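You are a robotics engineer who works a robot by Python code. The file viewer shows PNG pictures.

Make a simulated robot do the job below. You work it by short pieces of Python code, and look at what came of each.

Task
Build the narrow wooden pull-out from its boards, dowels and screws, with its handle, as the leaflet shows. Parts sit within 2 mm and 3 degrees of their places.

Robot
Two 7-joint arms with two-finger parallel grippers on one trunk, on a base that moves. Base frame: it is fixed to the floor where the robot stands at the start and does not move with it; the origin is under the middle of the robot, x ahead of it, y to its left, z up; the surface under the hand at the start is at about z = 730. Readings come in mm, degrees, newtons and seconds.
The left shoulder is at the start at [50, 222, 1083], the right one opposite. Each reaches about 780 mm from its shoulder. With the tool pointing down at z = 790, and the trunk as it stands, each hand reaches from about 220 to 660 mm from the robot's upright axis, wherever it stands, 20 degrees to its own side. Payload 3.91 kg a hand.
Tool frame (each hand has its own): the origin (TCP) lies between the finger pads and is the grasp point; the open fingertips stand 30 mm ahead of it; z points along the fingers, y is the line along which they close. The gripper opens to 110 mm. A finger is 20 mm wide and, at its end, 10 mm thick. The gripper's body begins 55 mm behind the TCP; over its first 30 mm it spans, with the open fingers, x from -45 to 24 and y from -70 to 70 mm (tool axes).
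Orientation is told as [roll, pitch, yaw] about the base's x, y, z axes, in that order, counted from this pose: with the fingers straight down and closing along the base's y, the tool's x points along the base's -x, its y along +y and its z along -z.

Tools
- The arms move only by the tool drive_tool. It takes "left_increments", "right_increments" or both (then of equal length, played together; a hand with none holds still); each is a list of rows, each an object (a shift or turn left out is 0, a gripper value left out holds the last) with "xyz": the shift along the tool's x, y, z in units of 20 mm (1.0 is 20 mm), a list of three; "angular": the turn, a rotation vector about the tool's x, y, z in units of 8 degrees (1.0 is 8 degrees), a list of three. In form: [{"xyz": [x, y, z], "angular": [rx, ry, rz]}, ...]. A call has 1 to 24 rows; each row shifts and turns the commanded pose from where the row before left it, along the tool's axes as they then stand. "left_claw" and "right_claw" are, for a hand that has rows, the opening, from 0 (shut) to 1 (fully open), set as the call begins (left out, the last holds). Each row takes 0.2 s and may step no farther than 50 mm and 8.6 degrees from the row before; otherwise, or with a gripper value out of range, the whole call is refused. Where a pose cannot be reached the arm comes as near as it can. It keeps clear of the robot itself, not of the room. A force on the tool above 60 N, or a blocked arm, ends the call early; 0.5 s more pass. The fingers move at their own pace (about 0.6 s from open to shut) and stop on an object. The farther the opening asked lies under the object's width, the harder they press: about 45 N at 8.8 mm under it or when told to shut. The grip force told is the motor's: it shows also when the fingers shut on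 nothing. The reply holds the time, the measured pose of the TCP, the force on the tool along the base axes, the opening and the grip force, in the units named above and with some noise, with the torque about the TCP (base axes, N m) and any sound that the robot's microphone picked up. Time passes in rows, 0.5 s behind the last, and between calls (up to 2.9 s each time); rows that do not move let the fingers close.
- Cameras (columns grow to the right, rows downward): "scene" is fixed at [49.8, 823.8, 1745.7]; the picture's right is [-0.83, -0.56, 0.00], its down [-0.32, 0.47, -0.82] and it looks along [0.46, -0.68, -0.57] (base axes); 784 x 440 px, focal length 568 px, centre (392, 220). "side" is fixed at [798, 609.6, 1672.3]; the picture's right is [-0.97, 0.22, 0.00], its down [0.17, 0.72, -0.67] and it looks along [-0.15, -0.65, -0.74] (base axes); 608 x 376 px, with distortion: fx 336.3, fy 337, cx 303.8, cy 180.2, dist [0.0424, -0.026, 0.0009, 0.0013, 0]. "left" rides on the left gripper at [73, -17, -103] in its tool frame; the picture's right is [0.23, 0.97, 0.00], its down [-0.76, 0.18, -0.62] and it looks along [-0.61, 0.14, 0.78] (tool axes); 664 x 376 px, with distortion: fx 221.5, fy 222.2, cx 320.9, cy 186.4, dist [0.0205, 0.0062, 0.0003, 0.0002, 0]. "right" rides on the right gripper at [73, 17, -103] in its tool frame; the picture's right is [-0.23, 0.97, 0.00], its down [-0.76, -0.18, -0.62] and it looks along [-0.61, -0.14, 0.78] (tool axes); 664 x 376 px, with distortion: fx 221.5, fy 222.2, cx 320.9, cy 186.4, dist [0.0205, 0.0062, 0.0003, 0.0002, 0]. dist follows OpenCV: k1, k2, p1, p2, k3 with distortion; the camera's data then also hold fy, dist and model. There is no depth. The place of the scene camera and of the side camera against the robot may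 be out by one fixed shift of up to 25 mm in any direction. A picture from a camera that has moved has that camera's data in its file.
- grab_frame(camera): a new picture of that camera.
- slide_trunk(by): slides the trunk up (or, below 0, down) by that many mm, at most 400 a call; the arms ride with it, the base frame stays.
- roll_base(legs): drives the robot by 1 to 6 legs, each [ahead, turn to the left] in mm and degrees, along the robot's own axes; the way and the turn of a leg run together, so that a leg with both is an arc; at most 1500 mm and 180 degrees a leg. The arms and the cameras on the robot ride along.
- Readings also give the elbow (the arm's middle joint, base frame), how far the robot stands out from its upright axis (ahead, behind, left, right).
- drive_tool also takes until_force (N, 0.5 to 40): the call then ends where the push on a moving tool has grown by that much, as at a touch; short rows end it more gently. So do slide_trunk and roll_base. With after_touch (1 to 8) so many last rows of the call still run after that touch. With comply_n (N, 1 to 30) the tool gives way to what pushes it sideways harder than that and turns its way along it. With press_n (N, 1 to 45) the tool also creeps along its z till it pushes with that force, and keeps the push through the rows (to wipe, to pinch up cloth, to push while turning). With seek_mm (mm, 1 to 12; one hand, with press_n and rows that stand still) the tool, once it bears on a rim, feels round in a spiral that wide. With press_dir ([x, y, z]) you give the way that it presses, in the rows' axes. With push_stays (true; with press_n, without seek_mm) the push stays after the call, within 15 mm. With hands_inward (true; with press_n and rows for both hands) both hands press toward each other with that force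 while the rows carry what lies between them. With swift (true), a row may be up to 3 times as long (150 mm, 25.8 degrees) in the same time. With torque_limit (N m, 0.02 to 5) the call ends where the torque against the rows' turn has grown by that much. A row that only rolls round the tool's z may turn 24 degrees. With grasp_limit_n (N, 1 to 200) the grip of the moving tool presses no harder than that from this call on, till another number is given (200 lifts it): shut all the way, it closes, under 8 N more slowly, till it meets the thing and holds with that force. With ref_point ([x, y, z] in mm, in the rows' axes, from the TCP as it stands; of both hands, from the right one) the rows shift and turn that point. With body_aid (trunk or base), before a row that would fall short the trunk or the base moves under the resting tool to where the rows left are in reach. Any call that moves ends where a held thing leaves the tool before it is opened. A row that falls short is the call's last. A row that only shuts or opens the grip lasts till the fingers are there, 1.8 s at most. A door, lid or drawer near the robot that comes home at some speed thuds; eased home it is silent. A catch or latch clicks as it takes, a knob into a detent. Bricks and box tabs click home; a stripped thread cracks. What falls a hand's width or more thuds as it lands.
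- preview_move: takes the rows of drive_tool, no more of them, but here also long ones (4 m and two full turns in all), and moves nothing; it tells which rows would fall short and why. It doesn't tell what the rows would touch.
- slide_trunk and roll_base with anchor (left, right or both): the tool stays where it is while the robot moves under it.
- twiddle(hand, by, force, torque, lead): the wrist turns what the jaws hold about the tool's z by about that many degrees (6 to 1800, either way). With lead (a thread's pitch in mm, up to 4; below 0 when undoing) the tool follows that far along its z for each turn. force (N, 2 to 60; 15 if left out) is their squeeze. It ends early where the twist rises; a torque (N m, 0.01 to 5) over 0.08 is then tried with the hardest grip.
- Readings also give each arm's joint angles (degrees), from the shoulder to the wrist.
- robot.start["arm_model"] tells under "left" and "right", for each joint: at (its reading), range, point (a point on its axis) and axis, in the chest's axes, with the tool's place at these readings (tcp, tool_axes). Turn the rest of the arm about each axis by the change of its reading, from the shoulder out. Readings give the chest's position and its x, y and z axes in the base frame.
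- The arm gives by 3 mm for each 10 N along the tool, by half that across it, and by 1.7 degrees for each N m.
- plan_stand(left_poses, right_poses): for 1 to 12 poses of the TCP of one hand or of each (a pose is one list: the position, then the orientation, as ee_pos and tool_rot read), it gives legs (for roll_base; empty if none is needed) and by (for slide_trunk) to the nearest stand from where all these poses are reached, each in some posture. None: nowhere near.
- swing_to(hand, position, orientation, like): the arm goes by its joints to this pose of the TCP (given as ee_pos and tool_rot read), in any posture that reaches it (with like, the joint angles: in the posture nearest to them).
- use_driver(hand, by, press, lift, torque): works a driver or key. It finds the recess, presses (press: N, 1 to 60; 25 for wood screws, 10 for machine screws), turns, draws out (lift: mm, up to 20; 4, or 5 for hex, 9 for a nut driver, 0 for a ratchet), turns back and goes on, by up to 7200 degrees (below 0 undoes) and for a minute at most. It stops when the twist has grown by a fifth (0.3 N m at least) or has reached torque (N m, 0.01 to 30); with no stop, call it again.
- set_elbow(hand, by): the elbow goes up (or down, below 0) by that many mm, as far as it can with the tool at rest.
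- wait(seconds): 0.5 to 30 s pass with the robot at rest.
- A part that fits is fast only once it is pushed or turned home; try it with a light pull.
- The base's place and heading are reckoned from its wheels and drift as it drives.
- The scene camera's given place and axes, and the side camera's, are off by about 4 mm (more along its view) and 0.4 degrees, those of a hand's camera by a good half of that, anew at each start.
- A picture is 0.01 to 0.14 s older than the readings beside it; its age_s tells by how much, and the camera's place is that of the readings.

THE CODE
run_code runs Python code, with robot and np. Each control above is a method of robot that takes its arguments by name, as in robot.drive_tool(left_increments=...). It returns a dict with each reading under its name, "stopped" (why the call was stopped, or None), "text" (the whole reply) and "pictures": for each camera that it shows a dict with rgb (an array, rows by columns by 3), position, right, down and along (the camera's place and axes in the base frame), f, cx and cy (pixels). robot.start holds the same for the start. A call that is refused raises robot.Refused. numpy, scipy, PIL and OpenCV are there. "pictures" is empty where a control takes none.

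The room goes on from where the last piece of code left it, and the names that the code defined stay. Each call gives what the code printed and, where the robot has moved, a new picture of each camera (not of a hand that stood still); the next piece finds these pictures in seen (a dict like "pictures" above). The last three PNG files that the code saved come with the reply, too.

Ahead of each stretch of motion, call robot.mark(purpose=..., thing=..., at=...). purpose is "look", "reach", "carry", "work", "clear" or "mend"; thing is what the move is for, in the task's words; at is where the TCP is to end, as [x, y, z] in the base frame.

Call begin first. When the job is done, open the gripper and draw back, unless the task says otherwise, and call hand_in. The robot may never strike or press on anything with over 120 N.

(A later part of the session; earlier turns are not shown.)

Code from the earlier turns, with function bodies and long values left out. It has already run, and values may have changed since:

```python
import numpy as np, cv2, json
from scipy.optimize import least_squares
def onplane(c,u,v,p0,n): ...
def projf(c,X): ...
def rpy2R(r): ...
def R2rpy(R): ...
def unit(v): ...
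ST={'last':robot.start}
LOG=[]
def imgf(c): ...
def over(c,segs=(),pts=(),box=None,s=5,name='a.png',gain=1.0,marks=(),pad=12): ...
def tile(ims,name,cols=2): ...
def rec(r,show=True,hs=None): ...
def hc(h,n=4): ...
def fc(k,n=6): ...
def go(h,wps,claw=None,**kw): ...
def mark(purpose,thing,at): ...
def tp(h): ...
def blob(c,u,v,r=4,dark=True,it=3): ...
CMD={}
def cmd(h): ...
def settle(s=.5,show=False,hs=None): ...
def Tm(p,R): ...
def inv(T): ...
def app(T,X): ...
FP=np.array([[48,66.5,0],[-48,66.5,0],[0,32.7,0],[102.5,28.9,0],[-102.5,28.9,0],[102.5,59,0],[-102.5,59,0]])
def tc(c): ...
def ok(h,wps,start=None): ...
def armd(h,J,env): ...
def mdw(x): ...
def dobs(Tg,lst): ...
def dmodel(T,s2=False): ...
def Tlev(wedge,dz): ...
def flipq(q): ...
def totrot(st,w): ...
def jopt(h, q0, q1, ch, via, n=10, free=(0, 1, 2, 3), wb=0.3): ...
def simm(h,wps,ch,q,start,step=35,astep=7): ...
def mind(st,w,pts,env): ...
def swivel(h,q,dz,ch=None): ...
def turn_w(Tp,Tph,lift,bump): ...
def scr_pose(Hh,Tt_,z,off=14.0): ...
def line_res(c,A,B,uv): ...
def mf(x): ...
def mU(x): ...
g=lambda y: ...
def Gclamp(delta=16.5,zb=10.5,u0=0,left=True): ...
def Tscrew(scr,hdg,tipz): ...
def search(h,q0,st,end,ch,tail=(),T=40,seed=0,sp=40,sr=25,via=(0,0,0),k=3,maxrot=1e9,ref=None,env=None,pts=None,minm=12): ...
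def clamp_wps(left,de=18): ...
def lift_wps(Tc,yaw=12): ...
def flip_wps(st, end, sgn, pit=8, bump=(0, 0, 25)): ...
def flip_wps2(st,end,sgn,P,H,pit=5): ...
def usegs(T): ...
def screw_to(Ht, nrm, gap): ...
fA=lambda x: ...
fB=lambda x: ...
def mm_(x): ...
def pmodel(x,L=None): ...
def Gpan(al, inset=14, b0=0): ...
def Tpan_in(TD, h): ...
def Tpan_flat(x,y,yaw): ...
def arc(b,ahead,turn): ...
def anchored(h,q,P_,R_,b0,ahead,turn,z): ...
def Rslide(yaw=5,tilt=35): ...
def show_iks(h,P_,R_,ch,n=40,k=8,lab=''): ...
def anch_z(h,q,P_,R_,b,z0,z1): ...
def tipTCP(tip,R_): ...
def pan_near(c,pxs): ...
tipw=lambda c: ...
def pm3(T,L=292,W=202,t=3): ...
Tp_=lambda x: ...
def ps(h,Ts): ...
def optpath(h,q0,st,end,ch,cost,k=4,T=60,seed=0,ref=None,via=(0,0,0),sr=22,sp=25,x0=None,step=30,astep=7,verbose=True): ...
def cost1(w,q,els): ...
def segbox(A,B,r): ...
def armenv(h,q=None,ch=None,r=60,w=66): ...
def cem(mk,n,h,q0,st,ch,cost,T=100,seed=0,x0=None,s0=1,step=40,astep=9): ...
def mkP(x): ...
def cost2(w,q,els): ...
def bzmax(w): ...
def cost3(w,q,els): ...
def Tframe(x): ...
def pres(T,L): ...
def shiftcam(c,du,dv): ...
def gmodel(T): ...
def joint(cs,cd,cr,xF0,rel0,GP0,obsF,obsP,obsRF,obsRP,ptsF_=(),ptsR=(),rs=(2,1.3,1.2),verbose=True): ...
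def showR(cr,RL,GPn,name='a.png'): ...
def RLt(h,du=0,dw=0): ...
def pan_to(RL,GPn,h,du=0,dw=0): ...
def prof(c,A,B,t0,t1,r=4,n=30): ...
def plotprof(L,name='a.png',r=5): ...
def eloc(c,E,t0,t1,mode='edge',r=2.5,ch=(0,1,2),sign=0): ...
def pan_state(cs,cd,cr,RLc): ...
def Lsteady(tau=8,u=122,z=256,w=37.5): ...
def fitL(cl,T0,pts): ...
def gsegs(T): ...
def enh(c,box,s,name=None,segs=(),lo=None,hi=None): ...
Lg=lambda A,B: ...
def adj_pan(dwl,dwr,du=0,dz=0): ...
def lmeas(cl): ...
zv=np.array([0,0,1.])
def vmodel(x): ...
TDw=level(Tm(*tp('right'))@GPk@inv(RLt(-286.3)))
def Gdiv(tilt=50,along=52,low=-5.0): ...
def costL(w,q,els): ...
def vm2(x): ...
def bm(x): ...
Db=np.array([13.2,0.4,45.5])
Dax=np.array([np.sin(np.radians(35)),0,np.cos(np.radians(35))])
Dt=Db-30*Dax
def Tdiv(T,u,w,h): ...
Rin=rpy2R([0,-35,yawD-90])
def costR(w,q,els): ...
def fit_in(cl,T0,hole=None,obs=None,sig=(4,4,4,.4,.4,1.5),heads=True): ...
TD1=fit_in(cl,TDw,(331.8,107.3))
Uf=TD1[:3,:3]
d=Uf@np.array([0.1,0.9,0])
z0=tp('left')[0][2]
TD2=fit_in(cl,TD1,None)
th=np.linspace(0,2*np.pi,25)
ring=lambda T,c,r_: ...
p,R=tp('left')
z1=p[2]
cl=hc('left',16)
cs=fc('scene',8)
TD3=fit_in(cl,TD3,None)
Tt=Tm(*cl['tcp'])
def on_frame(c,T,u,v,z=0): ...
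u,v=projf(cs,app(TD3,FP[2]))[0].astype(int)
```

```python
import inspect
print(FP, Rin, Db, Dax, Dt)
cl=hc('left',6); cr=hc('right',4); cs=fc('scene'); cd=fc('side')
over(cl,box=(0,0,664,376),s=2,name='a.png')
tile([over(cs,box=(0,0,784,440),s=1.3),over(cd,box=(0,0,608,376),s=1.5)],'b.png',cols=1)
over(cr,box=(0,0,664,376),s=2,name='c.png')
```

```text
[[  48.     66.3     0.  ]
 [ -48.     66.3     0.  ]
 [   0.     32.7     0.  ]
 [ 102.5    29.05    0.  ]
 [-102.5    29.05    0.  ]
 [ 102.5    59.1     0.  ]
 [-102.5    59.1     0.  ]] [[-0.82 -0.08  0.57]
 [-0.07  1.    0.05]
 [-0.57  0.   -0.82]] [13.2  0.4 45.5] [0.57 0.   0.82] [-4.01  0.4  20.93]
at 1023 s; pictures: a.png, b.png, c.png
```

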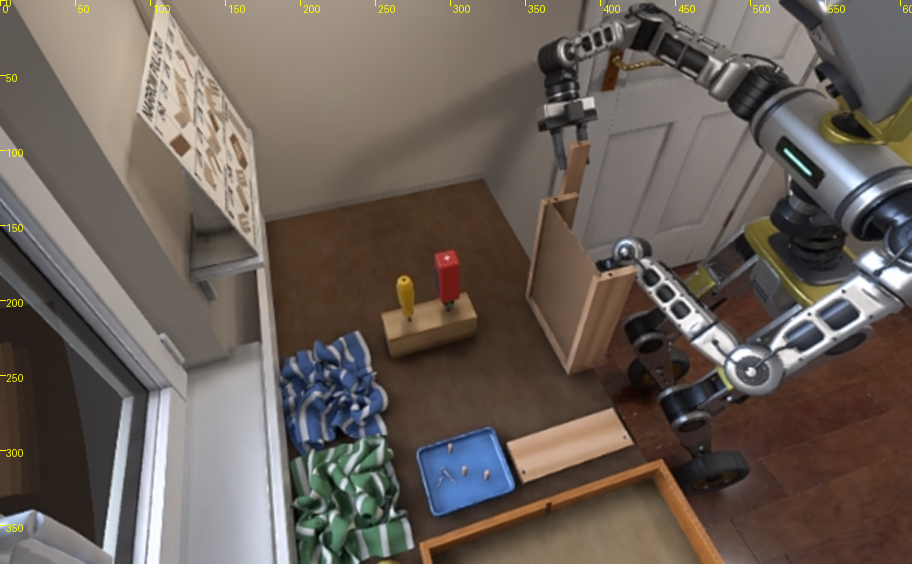

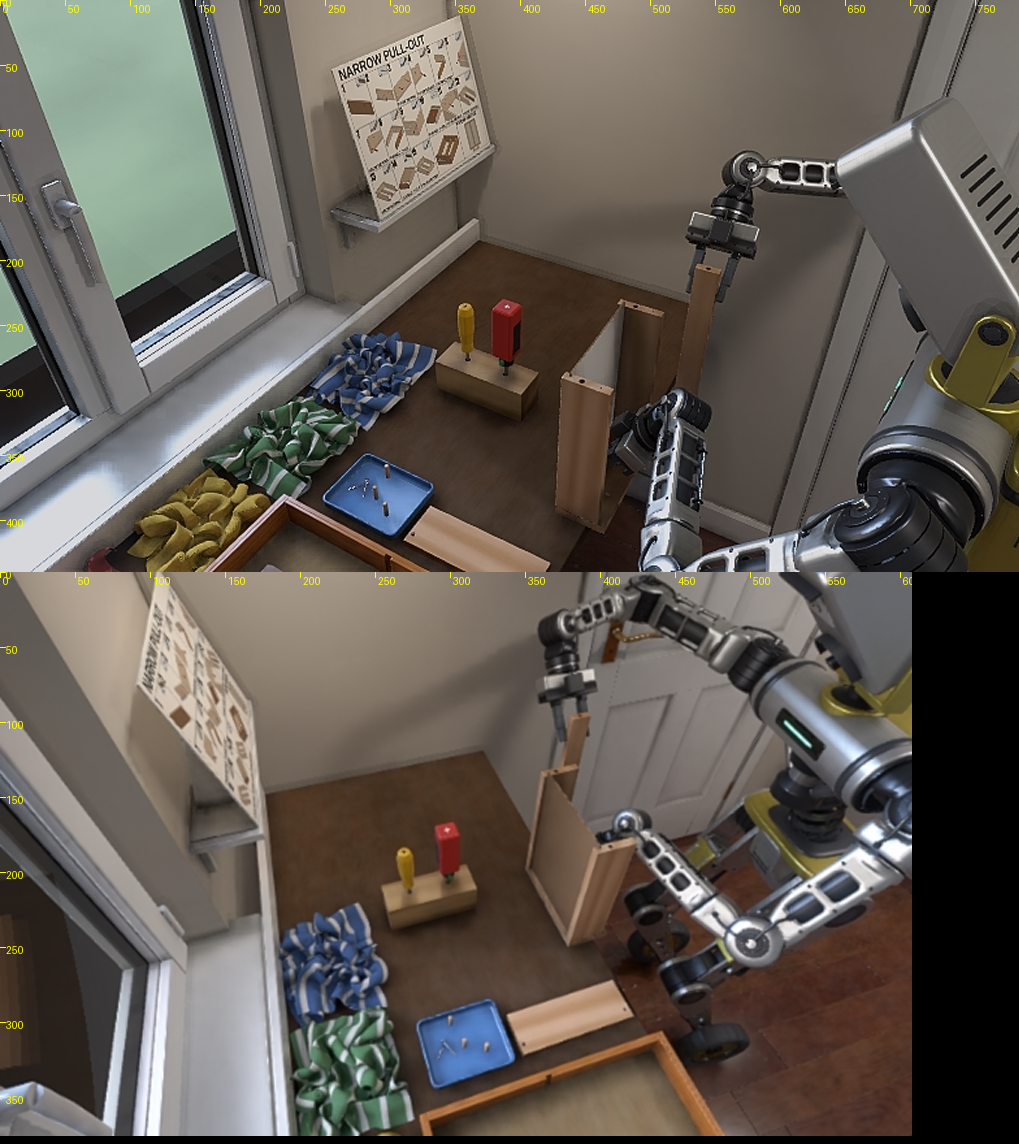

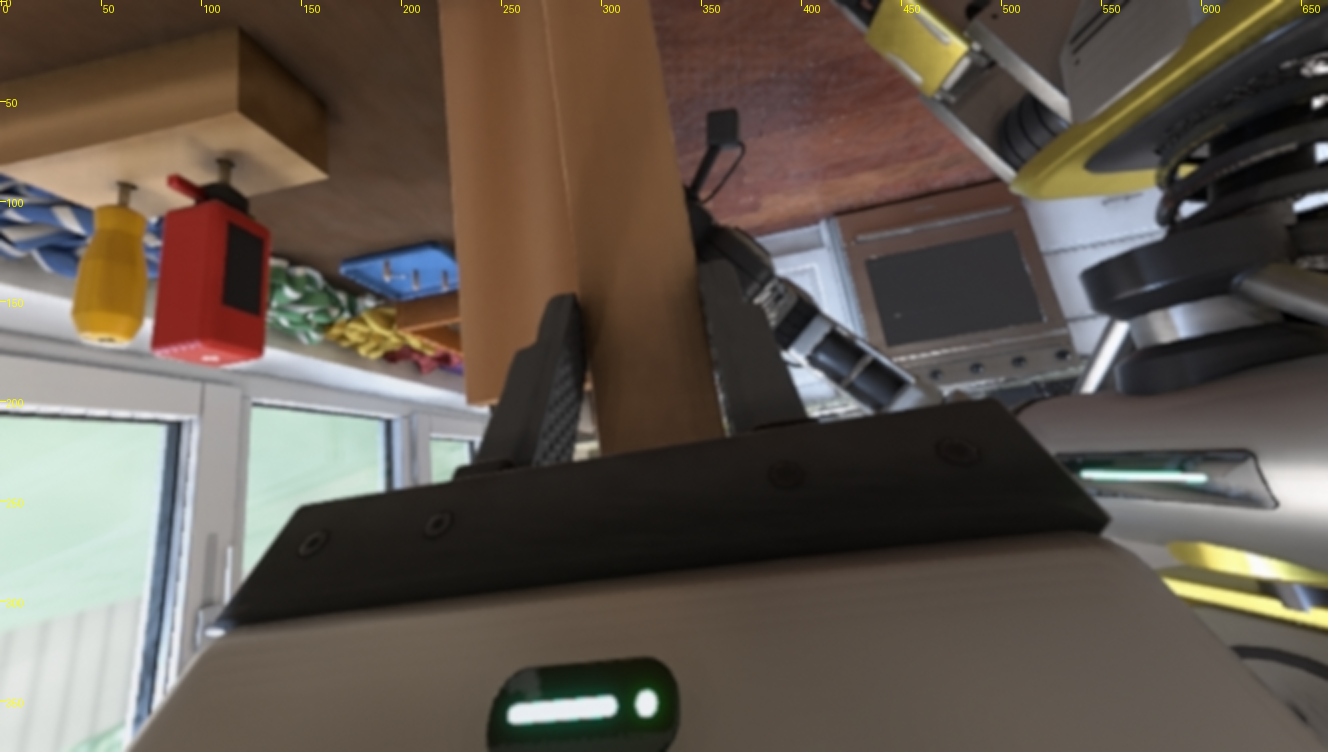

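```python
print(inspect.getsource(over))
over(cl,box=(0,0,664,376),s=2,name='a.png')
enh(cl,(285,100,365,200),10,name='b.png')
rec(ST['last'])
print(TD3.round(3), TDw.round(3))
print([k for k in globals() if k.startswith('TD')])
```

```text
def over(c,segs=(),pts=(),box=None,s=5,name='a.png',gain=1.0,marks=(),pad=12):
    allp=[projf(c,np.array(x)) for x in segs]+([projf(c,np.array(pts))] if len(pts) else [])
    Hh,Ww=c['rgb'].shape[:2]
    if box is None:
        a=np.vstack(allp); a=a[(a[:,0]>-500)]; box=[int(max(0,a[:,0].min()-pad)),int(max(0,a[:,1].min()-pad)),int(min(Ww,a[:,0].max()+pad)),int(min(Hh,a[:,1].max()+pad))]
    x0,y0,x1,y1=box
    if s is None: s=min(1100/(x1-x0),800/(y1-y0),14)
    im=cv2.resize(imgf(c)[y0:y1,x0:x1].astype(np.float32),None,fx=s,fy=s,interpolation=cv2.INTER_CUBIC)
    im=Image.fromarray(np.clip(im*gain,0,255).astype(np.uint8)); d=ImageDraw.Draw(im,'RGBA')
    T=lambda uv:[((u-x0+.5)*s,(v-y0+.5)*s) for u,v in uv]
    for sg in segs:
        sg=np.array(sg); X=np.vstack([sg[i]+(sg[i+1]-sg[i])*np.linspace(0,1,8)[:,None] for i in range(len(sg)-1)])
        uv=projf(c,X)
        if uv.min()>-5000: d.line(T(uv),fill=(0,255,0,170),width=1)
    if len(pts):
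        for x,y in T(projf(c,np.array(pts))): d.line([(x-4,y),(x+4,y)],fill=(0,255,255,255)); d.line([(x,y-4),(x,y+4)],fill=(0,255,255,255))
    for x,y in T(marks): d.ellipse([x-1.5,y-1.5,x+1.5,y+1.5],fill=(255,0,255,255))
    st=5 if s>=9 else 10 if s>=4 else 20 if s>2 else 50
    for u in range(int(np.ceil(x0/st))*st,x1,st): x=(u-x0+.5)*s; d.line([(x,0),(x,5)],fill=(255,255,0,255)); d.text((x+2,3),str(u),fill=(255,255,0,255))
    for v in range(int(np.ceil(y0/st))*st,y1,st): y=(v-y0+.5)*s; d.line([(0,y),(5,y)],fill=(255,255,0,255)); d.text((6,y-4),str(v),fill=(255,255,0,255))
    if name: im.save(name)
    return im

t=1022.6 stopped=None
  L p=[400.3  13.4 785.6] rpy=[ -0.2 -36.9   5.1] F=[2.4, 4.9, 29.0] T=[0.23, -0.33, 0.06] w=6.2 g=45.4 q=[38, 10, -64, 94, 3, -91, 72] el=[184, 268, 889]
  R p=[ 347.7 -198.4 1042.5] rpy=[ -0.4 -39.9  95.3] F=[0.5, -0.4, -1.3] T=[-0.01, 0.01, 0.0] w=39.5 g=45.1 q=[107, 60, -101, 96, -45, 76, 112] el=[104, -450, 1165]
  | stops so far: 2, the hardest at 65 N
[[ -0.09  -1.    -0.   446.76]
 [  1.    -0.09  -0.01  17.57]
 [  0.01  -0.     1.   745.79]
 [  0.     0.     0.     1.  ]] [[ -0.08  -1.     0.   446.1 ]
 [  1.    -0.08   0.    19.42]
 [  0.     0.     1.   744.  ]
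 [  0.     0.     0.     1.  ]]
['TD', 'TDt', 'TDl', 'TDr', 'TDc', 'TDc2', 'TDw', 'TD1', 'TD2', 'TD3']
at 1023 s; pictures: a.png, b.png
```

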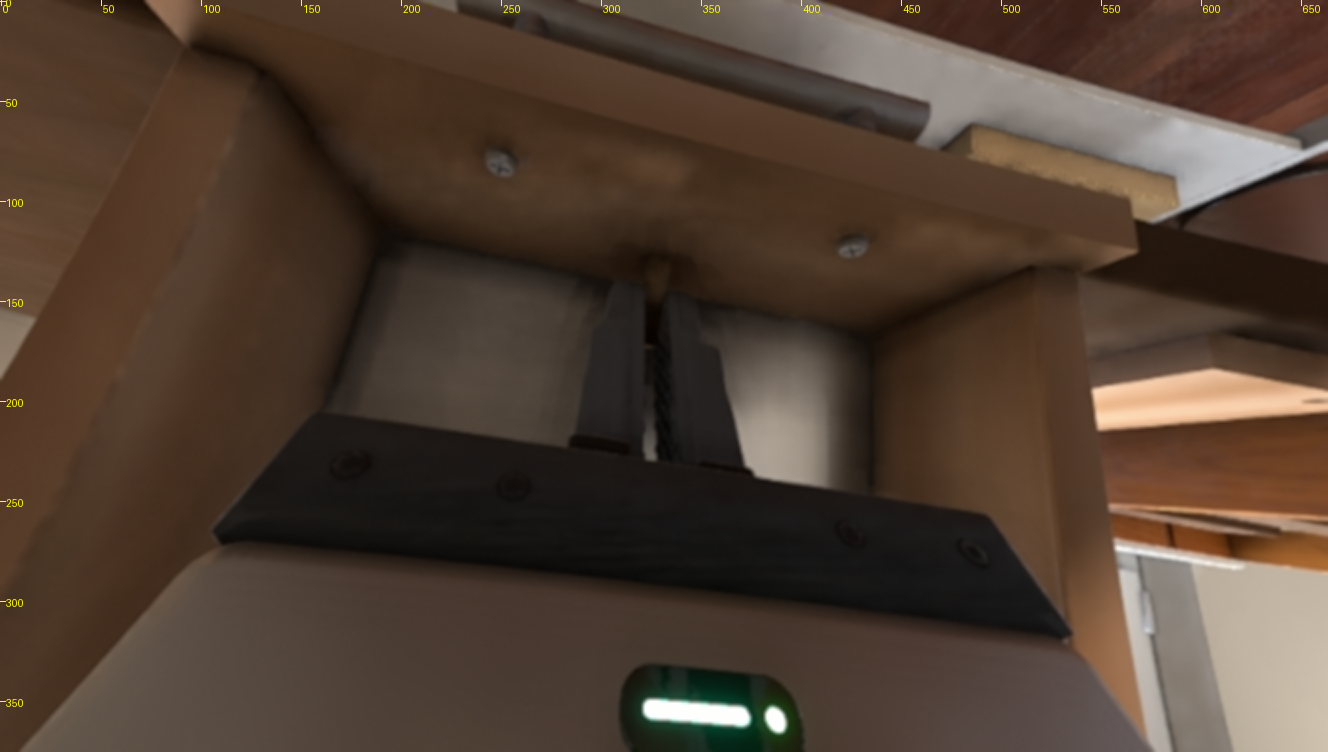

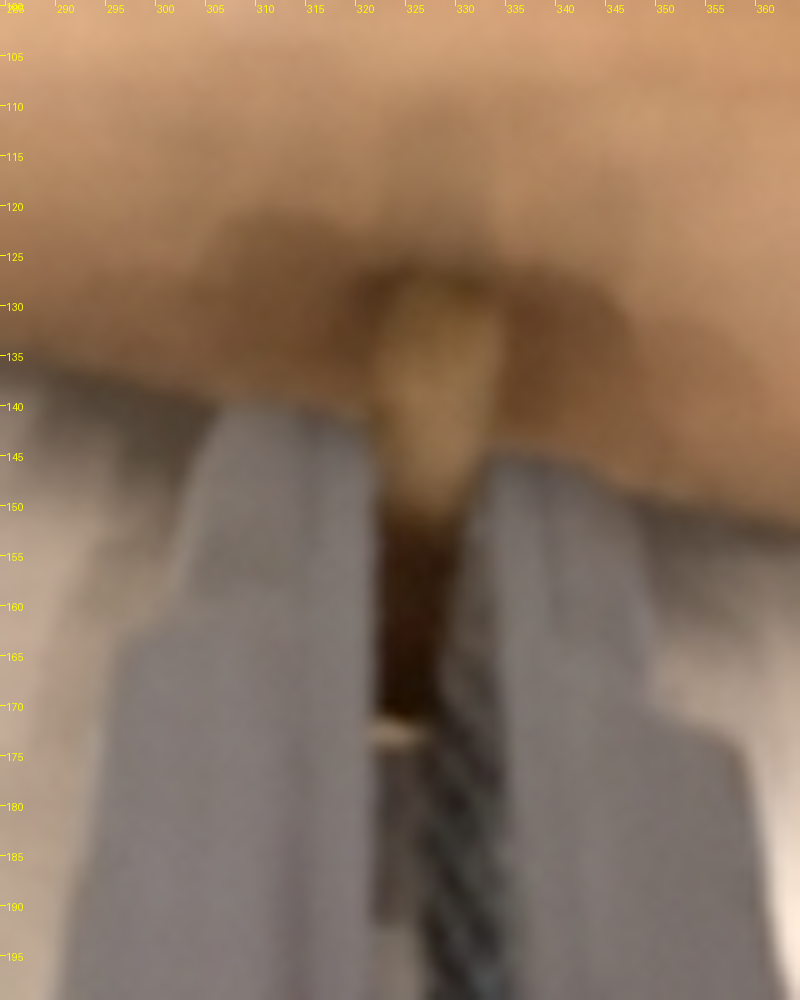

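```python
p,R=tp('left'); CMD.pop('left',None)
mark('mend','centre dowel',p+[0,0,8])
r=go('left',[(p+[0,0,19.],R)],step=10)
settle(.5,True,['left'])
cl=hc('left',8)
enh(cl,(285,90,365,190),10,name='b.png')
over(cl,box=(0,0,664,376),s=2,name='a.png');
```

```text
t=1023.5 stopped=None
  L p=[398.3  14.7 788.6] rpy=[  0.  -35.    4.7] F=[0.3, 0.0, 0.3] T=[0.0, -0.03, 0.05] w=6.1 g=45.1 q=[38, 10, -64, 95, 5, -93, 71] el=[186, 268, 895]
  | stops so far: 2, the hardest at 65 N
  err left [ 2.06 -1.29 16.04] 1.94
t=1024.0 stopped=None
  L p=[398.4  14.7 788.9] rpy=[  0.  -35.    4.7] F=[0.2, 0.2, 0.2] T=[0.02, 0.03, 0.01] w=6.1 g=45.2 q=[38, 10, -64, 95, 5, -93, 71] el=[186, 268, 895]
  | stops so far: 2, the hardest at 65 N
at 1024 s; pictures: scene, left, side, b.png, a.png
```

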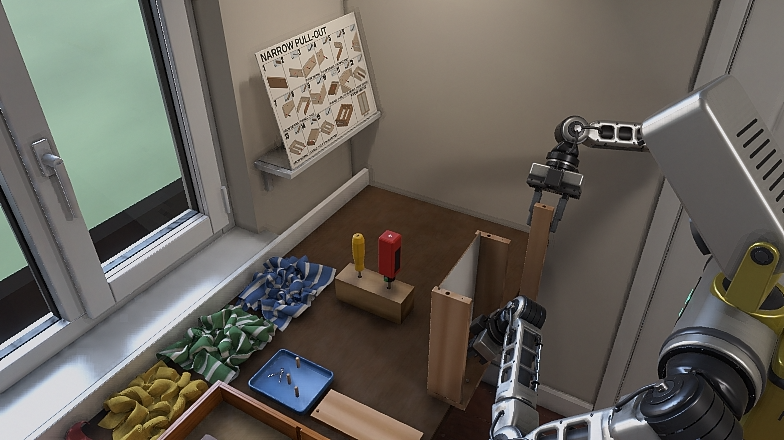

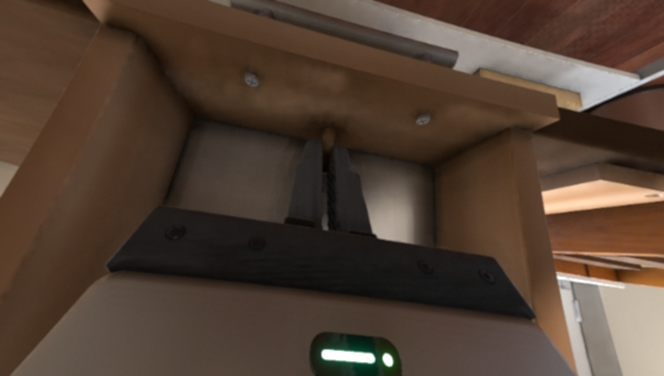

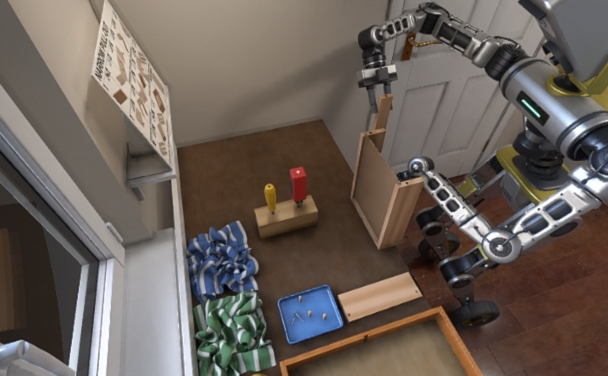

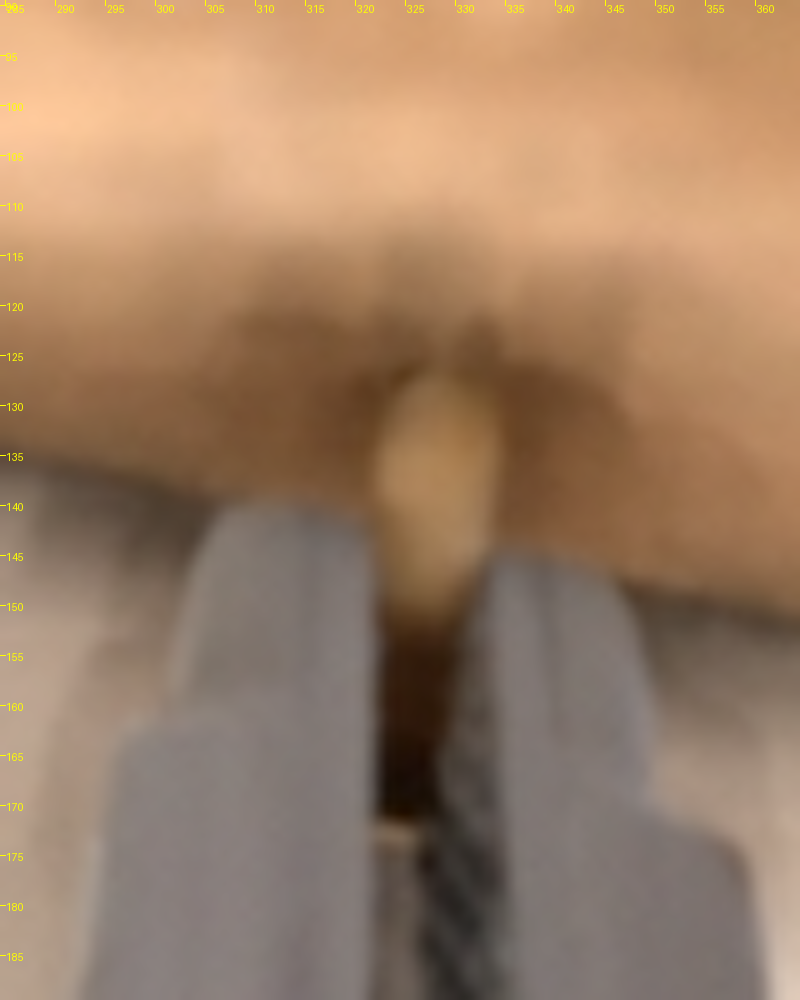

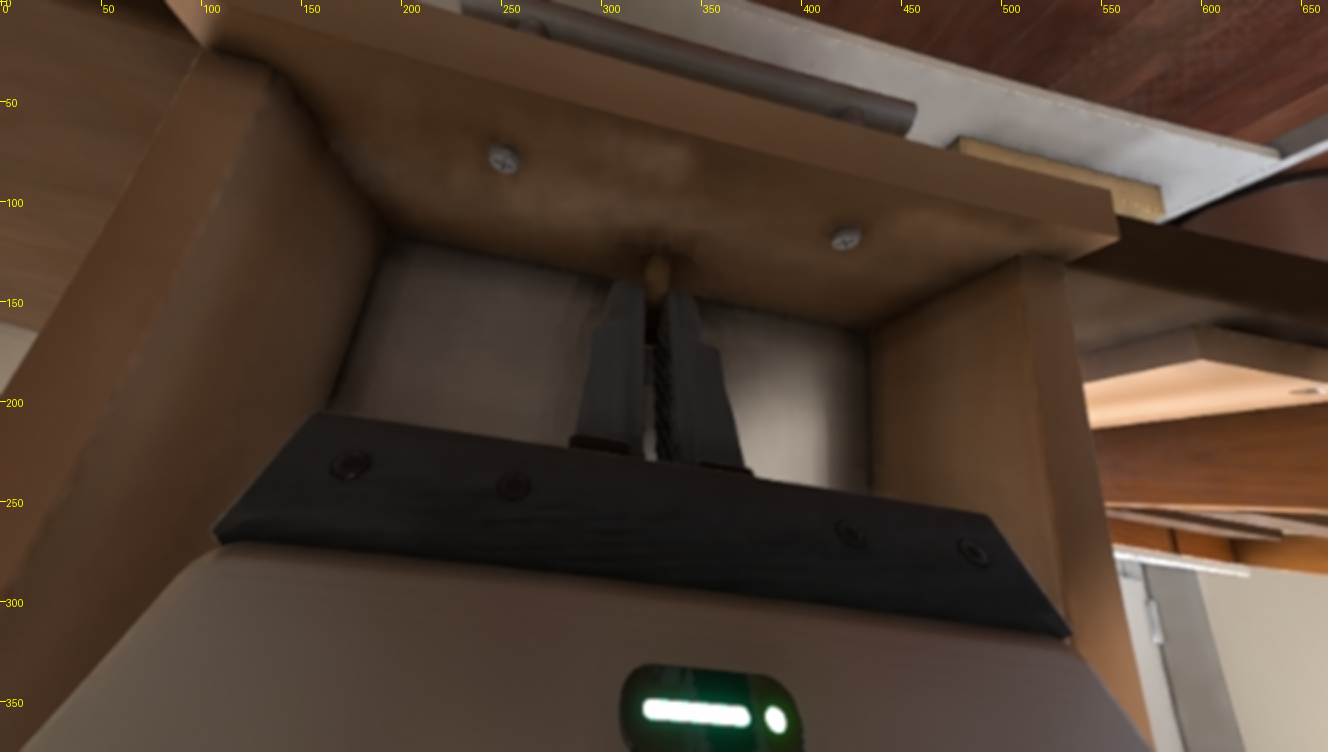

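```python
cl_a=cl
CMD.pop('left',None); p,R=cmd('left')
r=go('left',[(p+[0,0,7.],R)],step=10)
settle(.5,True,['left'])
cl=hc('left',10)
enh(cl,(285,90,365,190),10,name='b.png')
over(cl,box=(0,0,664,376),s=2,name='a.png');
```

```text
t=1024.7 stopped=None
  L p=[397.   15.3 795.5] rpy=[  0.1 -35.1   4.7] F=[-0.3, -0.3, -0.2] T=[0.01, 0.0, -0.04] w=6.1 g=44.8 q=[39, 10, -63, 96, 5, -94, 70] el=[186, 270, 894]
  | stops so far: 2, the hardest at 65 N
  err left [ 1.37 -0.68  0.36] 0.09
t=1025.2 stopped=None
  L p=[397.1  15.2 795.6] rpy=[  0.1 -35.1   4.7] F=[0.5, -0.5, -0.8] T=[0.01, 0.01, 0.01] w=6.1 g=44.6 q=[39, 10, -63, 96, 5, -94, 70] el=[186, 270, 894]
  | stops so far: 2, the hardest at 65 N
at 1025 s; pictures: scene, left, side, b.png, a.png
```

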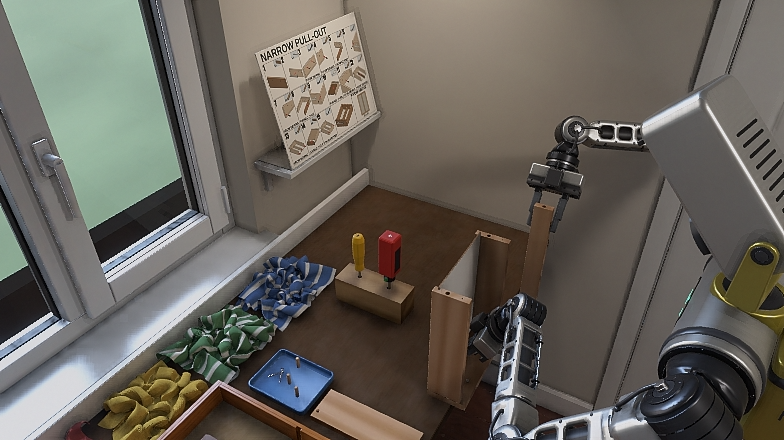

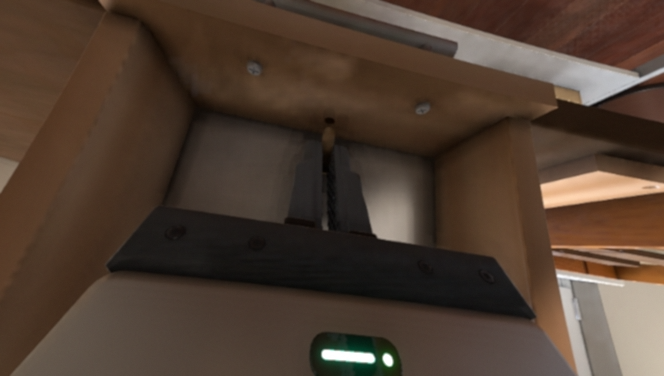

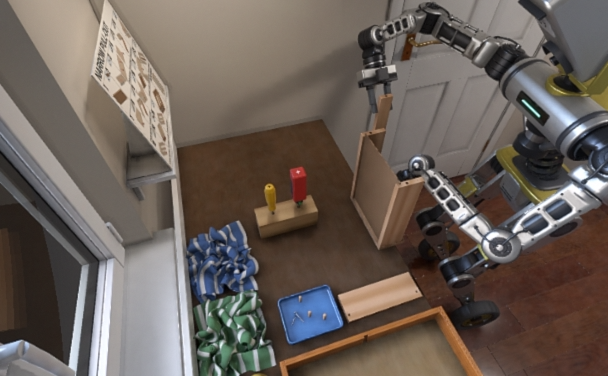

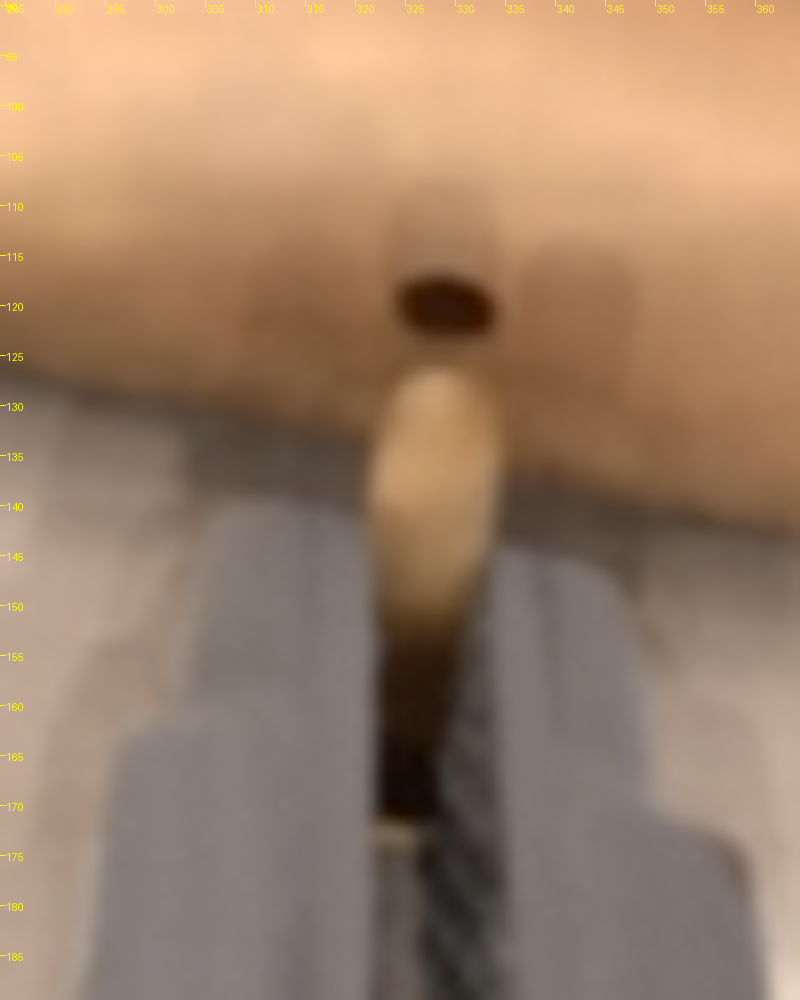

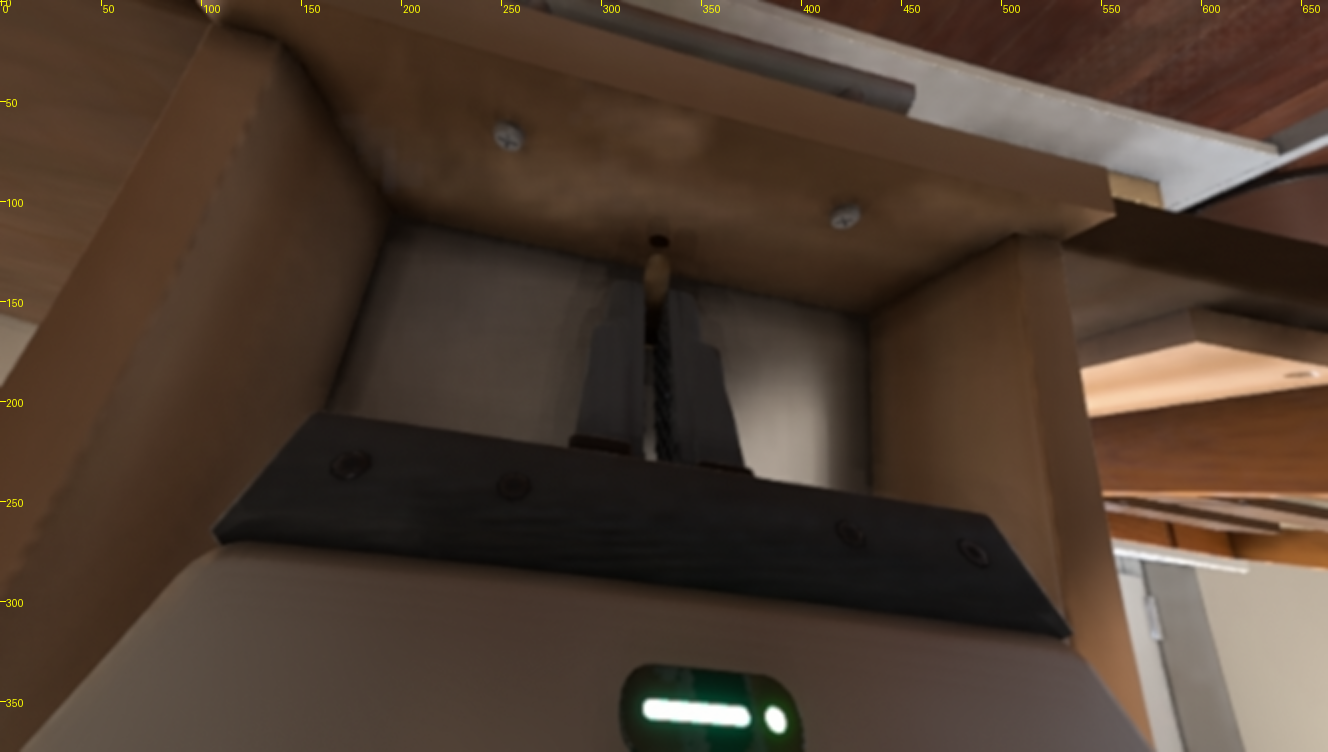

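```python
TD4=fit_in(cl,TD3,(329,120))
print(TD4.round(3))
t=tc(cl)
# contact pose
Tc_=Tm(np.array([400.3,13.4,785.6]),rpy2R([-0.2,-36.9,5.1]))
for e in LOG[::-1][:12]:
    if 'left_true' in e: print(e['t'],e['left_true'][0].round(2),R2rpy(e['left_true'][1]).round(2))
im=imgf(cl)
np.set_printoptions(linewidth=220)
print(np.arange(318,339))
for v in range(114,146): print(v,im[v,318:339,0].round().astype(int))
```

```text
fit [ 1.77  1.79 -0.4   0.08  0.46 -0.61] [('fu10', 10, -0.06, 0.17), ('fu11', 10, -0.06, 0.28), ('fw11', 10, 0.14, 0.09), ('az11', 10, 0.33, 0.53), ('az01', 8, -0.28, 1.01), ('bz11', 1, 1.07, 0.0), ('bz01', 9, -0.07, 0.68)]
pts [[-1.49, 0.47], [0.62, 0.03], [0.0, 0.03]]
[[ -0.08  -1.    -0.   444.82]
 [  1.    -0.08  -0.    19.18]
 [  0.    -0.     1.   745.4 ]
 [  0.     0.     0.     1.  ]]
1025.2 [397.05  15.2  795.56] [  0.08 -35.12   4.69]
1024.7 [397.04  15.34 795.54] [  0.1  -35.11   4.69]
1024.0 [398.4   14.66 788.9 ] [  0.01 -35.05   4.73]
1023.5 [398.27  14.68 788.61] [  0.01 -35.     4.74]
1022.6 [400.33  13.39 785.65] [ -0.23 -36.92   5.09]
1022.6 [400.33  13.39 785.65] [ -0.23 -36.92   5.09]
1021.0 [397.08  14.39 788.69] [ -0.1  -35.     4.79]
1018.7 [398.8   15.1  806.93] [ -0.12 -35.08   4.86]
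1013.6 [488.33 287.14 824.24] [  0.18 -35.34  -0.14]
1012.1 [620.85 276.9  822.4 ] [  0.09 -35.23  -0.08]
1010.6 [619.7  276.71 778.92] [  0.05 -35.24  -0.18]
[318 319 320 321 322 323 324 325 326 327 328 329 330 331 332 333 334 335 336 337 338]
114 [55 56 57 57 56 54 51 50 51 52 52 52 52 53 54 55 57 61 63 64 64]
115 [52 53 54 55 54 51 49 49 50 50 50 51 51 52 53 53 54 58 60 60 59]
116 [50 50 51 52 52 48 47 47 47 46 46 46 48 50 50 50 52 55 57 56 55]
117 [47 48 49 50 50 47 44 41 38 34 33 33 35 40 44 47 50 53 54 52 52]
118 [46 47 48 49 48 45 39 30 24 20 18 17 20 24 30 39 46 52 52 50 49]
119 [45 46 47 47 47 43 34 23 16 14 14 13 13 13 18 27 39 48 50 48 48]
120 [43 44 45 45 45 41 32 21 16 14 13 13 12 12 14 20 32 44 48 47 47]
121 [42 42 43 44 42 40 33 23 16 14 13 13 13 13 13 18 30 41 46 46 46]
122 [39 40 42 42 40 39 35 28 21 17 16 15 14 14 15 20 31 41 44 45 45]
123 [38 39 40 40 40 39 38 34 29 25 23 22 22 23 25 28 35 41 43 44 44]
124 [38 38 39 40 39 39 38 36 34 32 31 31 31 32 34 36 39 41 43 43 43]
125 [38 38 39 40 39 38 37 36 36 35 35 36 36 38 39 38 39 41 42 42 42]
126 [37 38 38 39 38 38 36 37 39 40 41 41 41 40 40 39 38 39 40 40 40]
127 [37 36 37 37 37 37 37 42 47 52 55 54 50 46 42 40 38 38 39 38 38]
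128 [36 36 37 37 37 38 41 50 57 62 64 62 57 52 46 42 39 38 38 39 38]
129 [36 37 38 39 38 40 47 56 62 65 66 64 60 55 49 45 42 39 39 39 39]
130 [34 36 38 38 40 42 51 58 62 65 67 65 61 57 52 49 44 40 39 39 40]
131 [32 34 36 38 40 45 52 58 62 64 66 64 61 58 54 51 46 41 39 39 40]
132 [29 31 33 35 39 47 53 59 62 64 64 64 62 60 56 53 47 41 38 38 40]
133 [26 27 28 31 39 49 56 61 64 64 64 64 63 60 58 54 49 41 38 38 39]
134 [24 24 25 29 40 52 60 64 64 65 64 64 63 60 59 56 50 41 36 36 37]
135 [23 24 25 30 43 57 64 66 66 66 65 64 63 62 60 58 51 40 34 34 34]
136 [24 24 25 31 46 60 66 67 67 66 66 64 63 62 60 57 49 38 31 31 31]
137 [24 25 26 33 48 61 66 67 67 66 65 64 62 62 60 55 45 33 27 27 28]
138 [25 25 27 35 50 61 65 66 66 64 63 62 61 60 58 53 42 31 24 24 24]
139 [26 26 28 36 49 59 62 63 63 62 61 60 59 58 55 51 40 28 22 22 22]
140 [27 26 28 35 46 53 57 59 60 58 58 58 57 56 53 49 37 26 22 21 21]
141 [31 29 30 34 42 48 51 54 55 55 55 56 54 53 52 47 35 25 22 21 21]
142 [34 33 33 36 41 45 47 50 51 53 54 54 53 52 50 44 33 24 22 22 22]
143 [36 35 35 37 40 43 45 47 49 51 52 53 53 52 50 44 32 25 22 22 22]
144 [37 37 36 37 38 40 43 44 48 50 51 52 53 52 48 41 33 28 26 26 24]
145 [37 37 37 38 37 38 40 43 46 49 50 50 51 50 44 37 33 34 33 31 29]
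at 1025 s; pictures: none, as the robot has not moved
```

```python
Tc_=Tm(np.array([400.33,13.39,785.65]),rpy2R([-0.23,-36.92,5.09]))
Tn=Tm(*cl['tcp'])
# silhouette points (half-level)
imr=imgf(cl)[...,0]
def cross(prof_,x0,bg,fg,rise):
    h=(bg+fg)/2
    idx=range(len(prof_)-1) if rise else range(len(prof_)-2,-1,-1)
    for i in idx:
        a,b=prof_[i],prof_[i+1]
        if (a-h)*(b-h)<=0 and a!=b: return x0+i+(h-a)/(b-a)
S=[]
for v in range(129,141):
    row=imr[v]; l=cross(row[318:328],318,row[318:320].mean(),row[324:326].mean() if v>132 else row[326],True); r_=cross(row[329:339],329,row[336:338].mean(),row[332] if v>130 else row[331],False)
    S+=[(l,v),(r_,v)]
for u in range(325,332):
    col=imr[:,u]; S.append((u,cross(col[124:132],124,col[124:126].mean(),col[129:131].mean(),True)))
S=np.array(S); print(S.round(2).tolist())
from scipy.spatial import ConvexHull
def dsil(B,a,r0,L,Rr=4.):
    e1=unit(np.cross(a,[0,1,0.])); e2=np.cross(a,e1); th_=np.linspace(0,2*np.pi,90,endpoint=False); C=np.cos(th_)[:,None]*e1+np.sin(th_)[:,None]*e2
    P=np.vstack([B+r0*C,B-a*L+Rr*C,B-a*28+Rr*C]); uv=projf(t,P); H=ConvexHull(uv); return H.equations,uv[H.vertices]
TDtool=inv(Tc_)@TD3
for sink in (0,0.7):
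  for fixr in (None,2.5,3.0,3.4):
    def mk(x):
        B=app(TDtool,[x[0],x[1],-sink]); a=unit(np.array([np.sin(np.radians(x[2])),np.radians(x[3]),np.cos(np.radians(x[2]))])); return B,a
    def f(x):
        B,a=mk(x); E,_=dsil(B,a,x[4] if fixr is None else fixr,x[5],x[6]); d=(S@E[:,:2].T+E[:,2]).max(1)
        top=projf(t,B-a*30)[0]
        return np.r_[d/.2,(top[1]-172.6)/.4,(x[3])/1.,(x[6]-4)/.2,(x[4]-3)/2]
    s=least_squares(f,[0,34,35,0,3,4,4]); B,a=mk(s.x)
    print(sink,fixr,s.x.round(2),'cost',round(s.cost,1),'B',B.round(2),'now in frame',app(inv(TD4)@Tn,B).round(2),'axis',((inv(TD4)@Tn)[:3,:3]@a).round(3))
```

```text
[[324.2, 129.0], [332.57, 129.0], [323.78, 130.0], [333.13, 130.0], [323.45, 131.0], [333.84, 131.0], [322.96, 132.0], [333.97, 132.0], [322.34, 133.0], [334.16, 133.0], [322.26, 134.0], [334.25, 134.0], [322.11, 135.0], [334.32, 135.0], [321.95, 136.0], [334.27, 136.0], [321.81, 137.0], [334.18, 137.0], [321.71, 138.0], [334.09, 138.0], [321.64, 139.0], [334.11, 139.0], [321.68, 140.0], [334.0, 140.0], [325.0, 127.6], [326.0, 127.14], [327.0, 126.75], [328.0, 126.62], [329.0, 126.59], [330.0, 126.71], [331.0, 126.9]]
0 None [-0.31 36.16 40.9  -2.33  2.62  3.88  4.04] cost 9.9 B [15.65 -0.18 38.24] now in frame [-0.25 38.72  9.94] axis [-0.04  0.1  -0.99]
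0 2.5 [-0.34 36.39 42.05 -2.41  3.    3.85  4.03] cost 10.4 B [15.84 -0.2  38.1 ] now in frame [-0.28 38.95  9.95] axis [-0.04  0.12 -0.99]
0 3.0 [-0.21 35.39 37.62 -2.    3.    3.89  4.05] cost 15.0 B [15.03 -0.07 38.7 ] now in frame [-0.15 37.94  9.92] axis [-0.04  0.04 -1.  ]
0 3.4 [-0.09 34.66 35.48 -1.63  3.    4.28  4.07] cost 29.7 B [14.45  0.05 39.14] now in frame [-0.02 37.22  9.9 ] axis [-0.03  0.01 -1.  ]
0.7 None [-0.17 35.11 42.77 -2.54  2.62  3.92  4.07] cost 11.3 B [15.23 -0.02 39.43] now in frame [-0.1  37.69  9.21] axis [-0.04  0.14 -0.99]
0.7 2.5 [-0.2  35.34 44.02 -2.61  3.    3.9   4.07] cost 11.7 B [15.41 -0.05 39.29] now in frame [-0.12 37.92  9.22] axis [-0.05  0.16 -0.99]
0.7 3.0 [-0.08 34.32 39.07 -2.22  3.    3.94  4.09] cost 16.6 B [14.6   0.08 39.9 ] now in frame [ 0.01 36.91  9.19] axis [-0.04  0.07 -1.  ]
0.7 3.4 [ 0.05 33.59 36.74 -1.78  3.    4.3   4.11] cost 30.6 B [14.01  0.21 40.34] now in frame [ 0.14 36.17  9.17] axis [-0.03  0.03 -1.  ]
at 1025 s; pictures: none, as the robot has not moved
```

```python
Db=np.array([15.35,-0.05,38.95]); Dax=np.array([np.sin(np.radians(41)),-0.02,np.cos(np.radians(41))]); Dax=unit(Dax)
Tn=Tm(*cl['tcp'])
print('now',app(inv(TD4)@Tn,Db))
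Rin2=rpy2R([0,-39.3,4.7])
pt=app(TD4,[0,32.7,8.0])-Rin2@Db
CMD.pop('left',None); print(pt-cmd('left')[0])
mark('mend','centre dowel',pt)
if ok('left',[(pt,Rin2)]):
    r=go('left',[(pt,Rin2)],step=10,astep=3)
    settle(.5,True,['left'])
cl=hc('left',10)
enh(cl,(285,90,365,190),10,name='b.png');
```

```text
now [-0.13 38.06  9.53]
[ 2.41  0.36 -2.35]
t=1026.1 stopped=None
  L p=[400.3  14.2 792. ] rpy=[ -0.1 -39.2   4.8] F=[0.4, 0.9, 0.0] T=[0.0, 0.01, -0.04] w=6.1 g=44.8 q=[38, 10, -65, 96, 1, -92, 72] el=[183, 271, 890]
  | stops so far: 2, the hardest at 65 N
  err left [-0.89  1.34  1.25] 0.13
t=1026.6 stopped=None
  L p=[400.4  14.3 791.9] rpy=[ -0.  -39.2   4.7] F=[-0.2, 0.5, -0.5] T=[-0.03, -0.01, 0.01] w=6.1 g=45.1 q=[38, 10, -65, 96, 1, -92, 72] el=[183, 271, 890]
  | stops so far: 2, the hardest at 65 N
at 1027 s; pictures: scene, left, side, b.png
```

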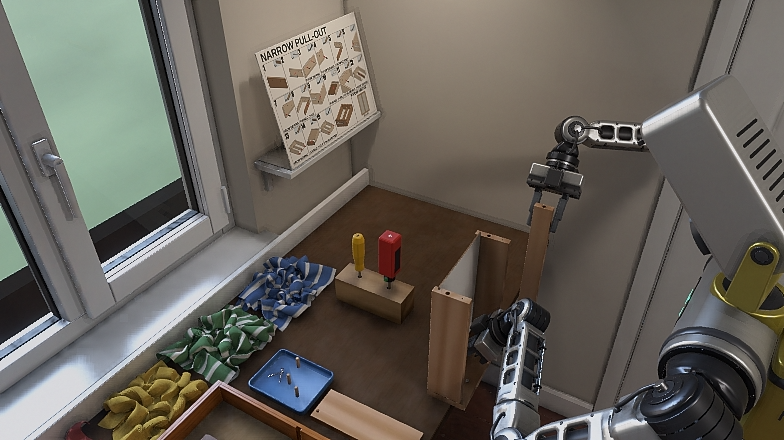

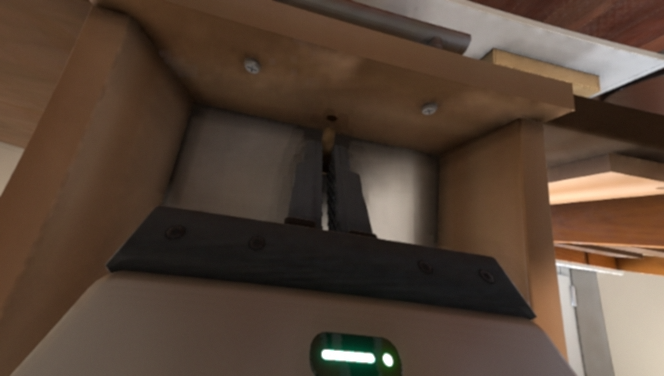

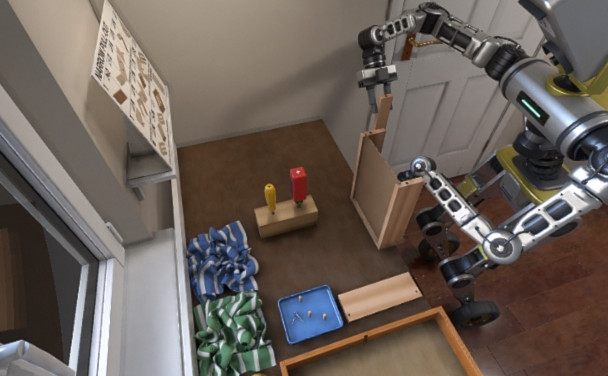

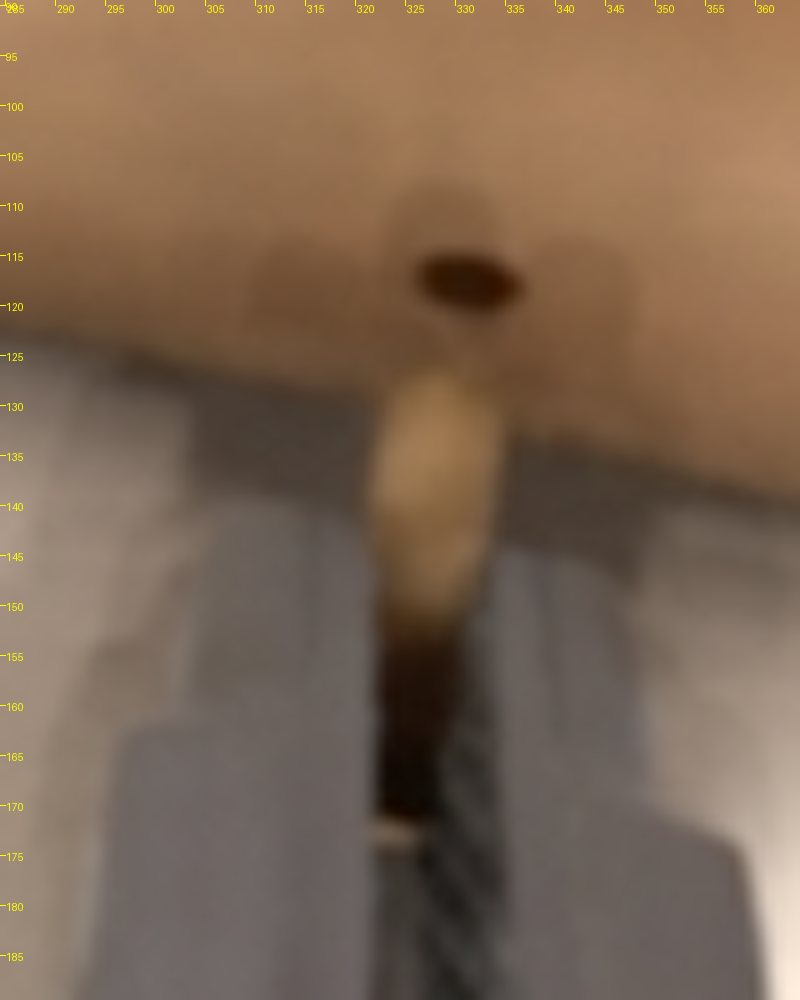

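```python
TD5=fit_in(cl,TD4,(331.5,117.7))
Tn=Tm(*cl['tcp'])
print(TD5[:3,3].round(2),'now',app(inv(TD5)@Tn,Db).round(2),((inv(TD5)@Tn)[:3,:3]@Dax).round(3))
print('told',app(inv(TD4)@Tn,Db).round(2))
print('hole ray on TD4 plane',on_frame(cl,TD4,*blob(cl,331.5,117.7,7)).round(2))
```

```text
fit [-0.66 -1.16 -1.58 -0.05 -0.19  0.1 ] [('fu10', 9, 0.01, 0.3), ('fu11', 7, -0.01, 0.33), ('fw11', 10, -0.01, 0.18), ('az11', 10, 0.4, 0.35), ('az01', 9, -0.67, 0.88), ('bz11', 2, 1.05, 0.13), ('bz01', 9, -0.05, 0.64)]
pts [[-0.76, -0.36], [1.1, -0.63], [-0.09, 0.0]]
[446.03  18.62 743.82] now [-0.59 33.05  8.23] [-0.03  0.03 -1.  ]
told [-1.33 31.9   6.62]
hole ray on TD4 plane [-1.06 34.32  0.  ]
at 1027 s; pictures: none, as the robot has not moved
```

```python
p,R=cmd('left')
d=TD5[:3,:3]@np.array([0.6,-0.3,0])
mark('carry','centre dowel',p+d+[0,0,-18])
r=go('left',[(p+d+[0,0,-3],R),(p+d+[0,0,-16],R)],step=2.0,until_force=4,ease=False)
settle(.5,True,['left'])
cl=hc('left',10)
enh(cl,(285,90,365,190),10,name='b.png')
TD6=fit_in(cl,TD5,None); Tn=Tm(*cl['tcp'])
print(TD6[:3,3].round(2),'now',app(inv(TD6)@Tn,Db).round(2),((inv(TD6)@Tn)[:3,:3]@Dax).round(3))
```

```text
t=1028.7 stopped=None
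  L p=[400.7  16.1 777.8] rpy=[ -0.  -39.    4.8] F=[-0.5, -0.3, -0.5] T=[-0.02, 0.01, -0.02] w=6.1 g=45.3 q=[37, 10, -66, 94, 0, -89, 73] el=[179, 273, 884]
  | stops so far: 2, the hardest at 65 N
  err left [-1.04  0.11 -0.63] 0.28
t=1029.2 stopped=None
  L p=[400.8  16.1 777.8] rpy=[ -0.  -39.    4.8] F=[-0.5, 0.4, 0.4] T=[0.02, 0.0, -0.06] w=6.1 g=44.7 q=[37, 10, -66, 94, 0, -89, 73] el=[179, 273, 884]
  | stops so far: 2, the hardest at 65 N
fit [ 0.77  0.35  2.37  0.39  0.57 -0.6 ] [('fu10', 5, -0.08, 0.16), ('fu11', 9, -0.14, 0.28), ('fw11', 10, 0.22, 0.53), ('az11', 10, 0.34, 0.34), ('az01', 9, -0.27, 0.88), ('bz11', 4, -0.12, 0.95), ('bz01', 0)]
pts [[0.49, -0.37], [0.77, -0.77]]
[445.61  19.35 746.2 ] now [ 0.09 32.27 -8.46] [-0.01  0.03 -1.  ]
at 1029 s; pictures: scene, left, side, b.png
```

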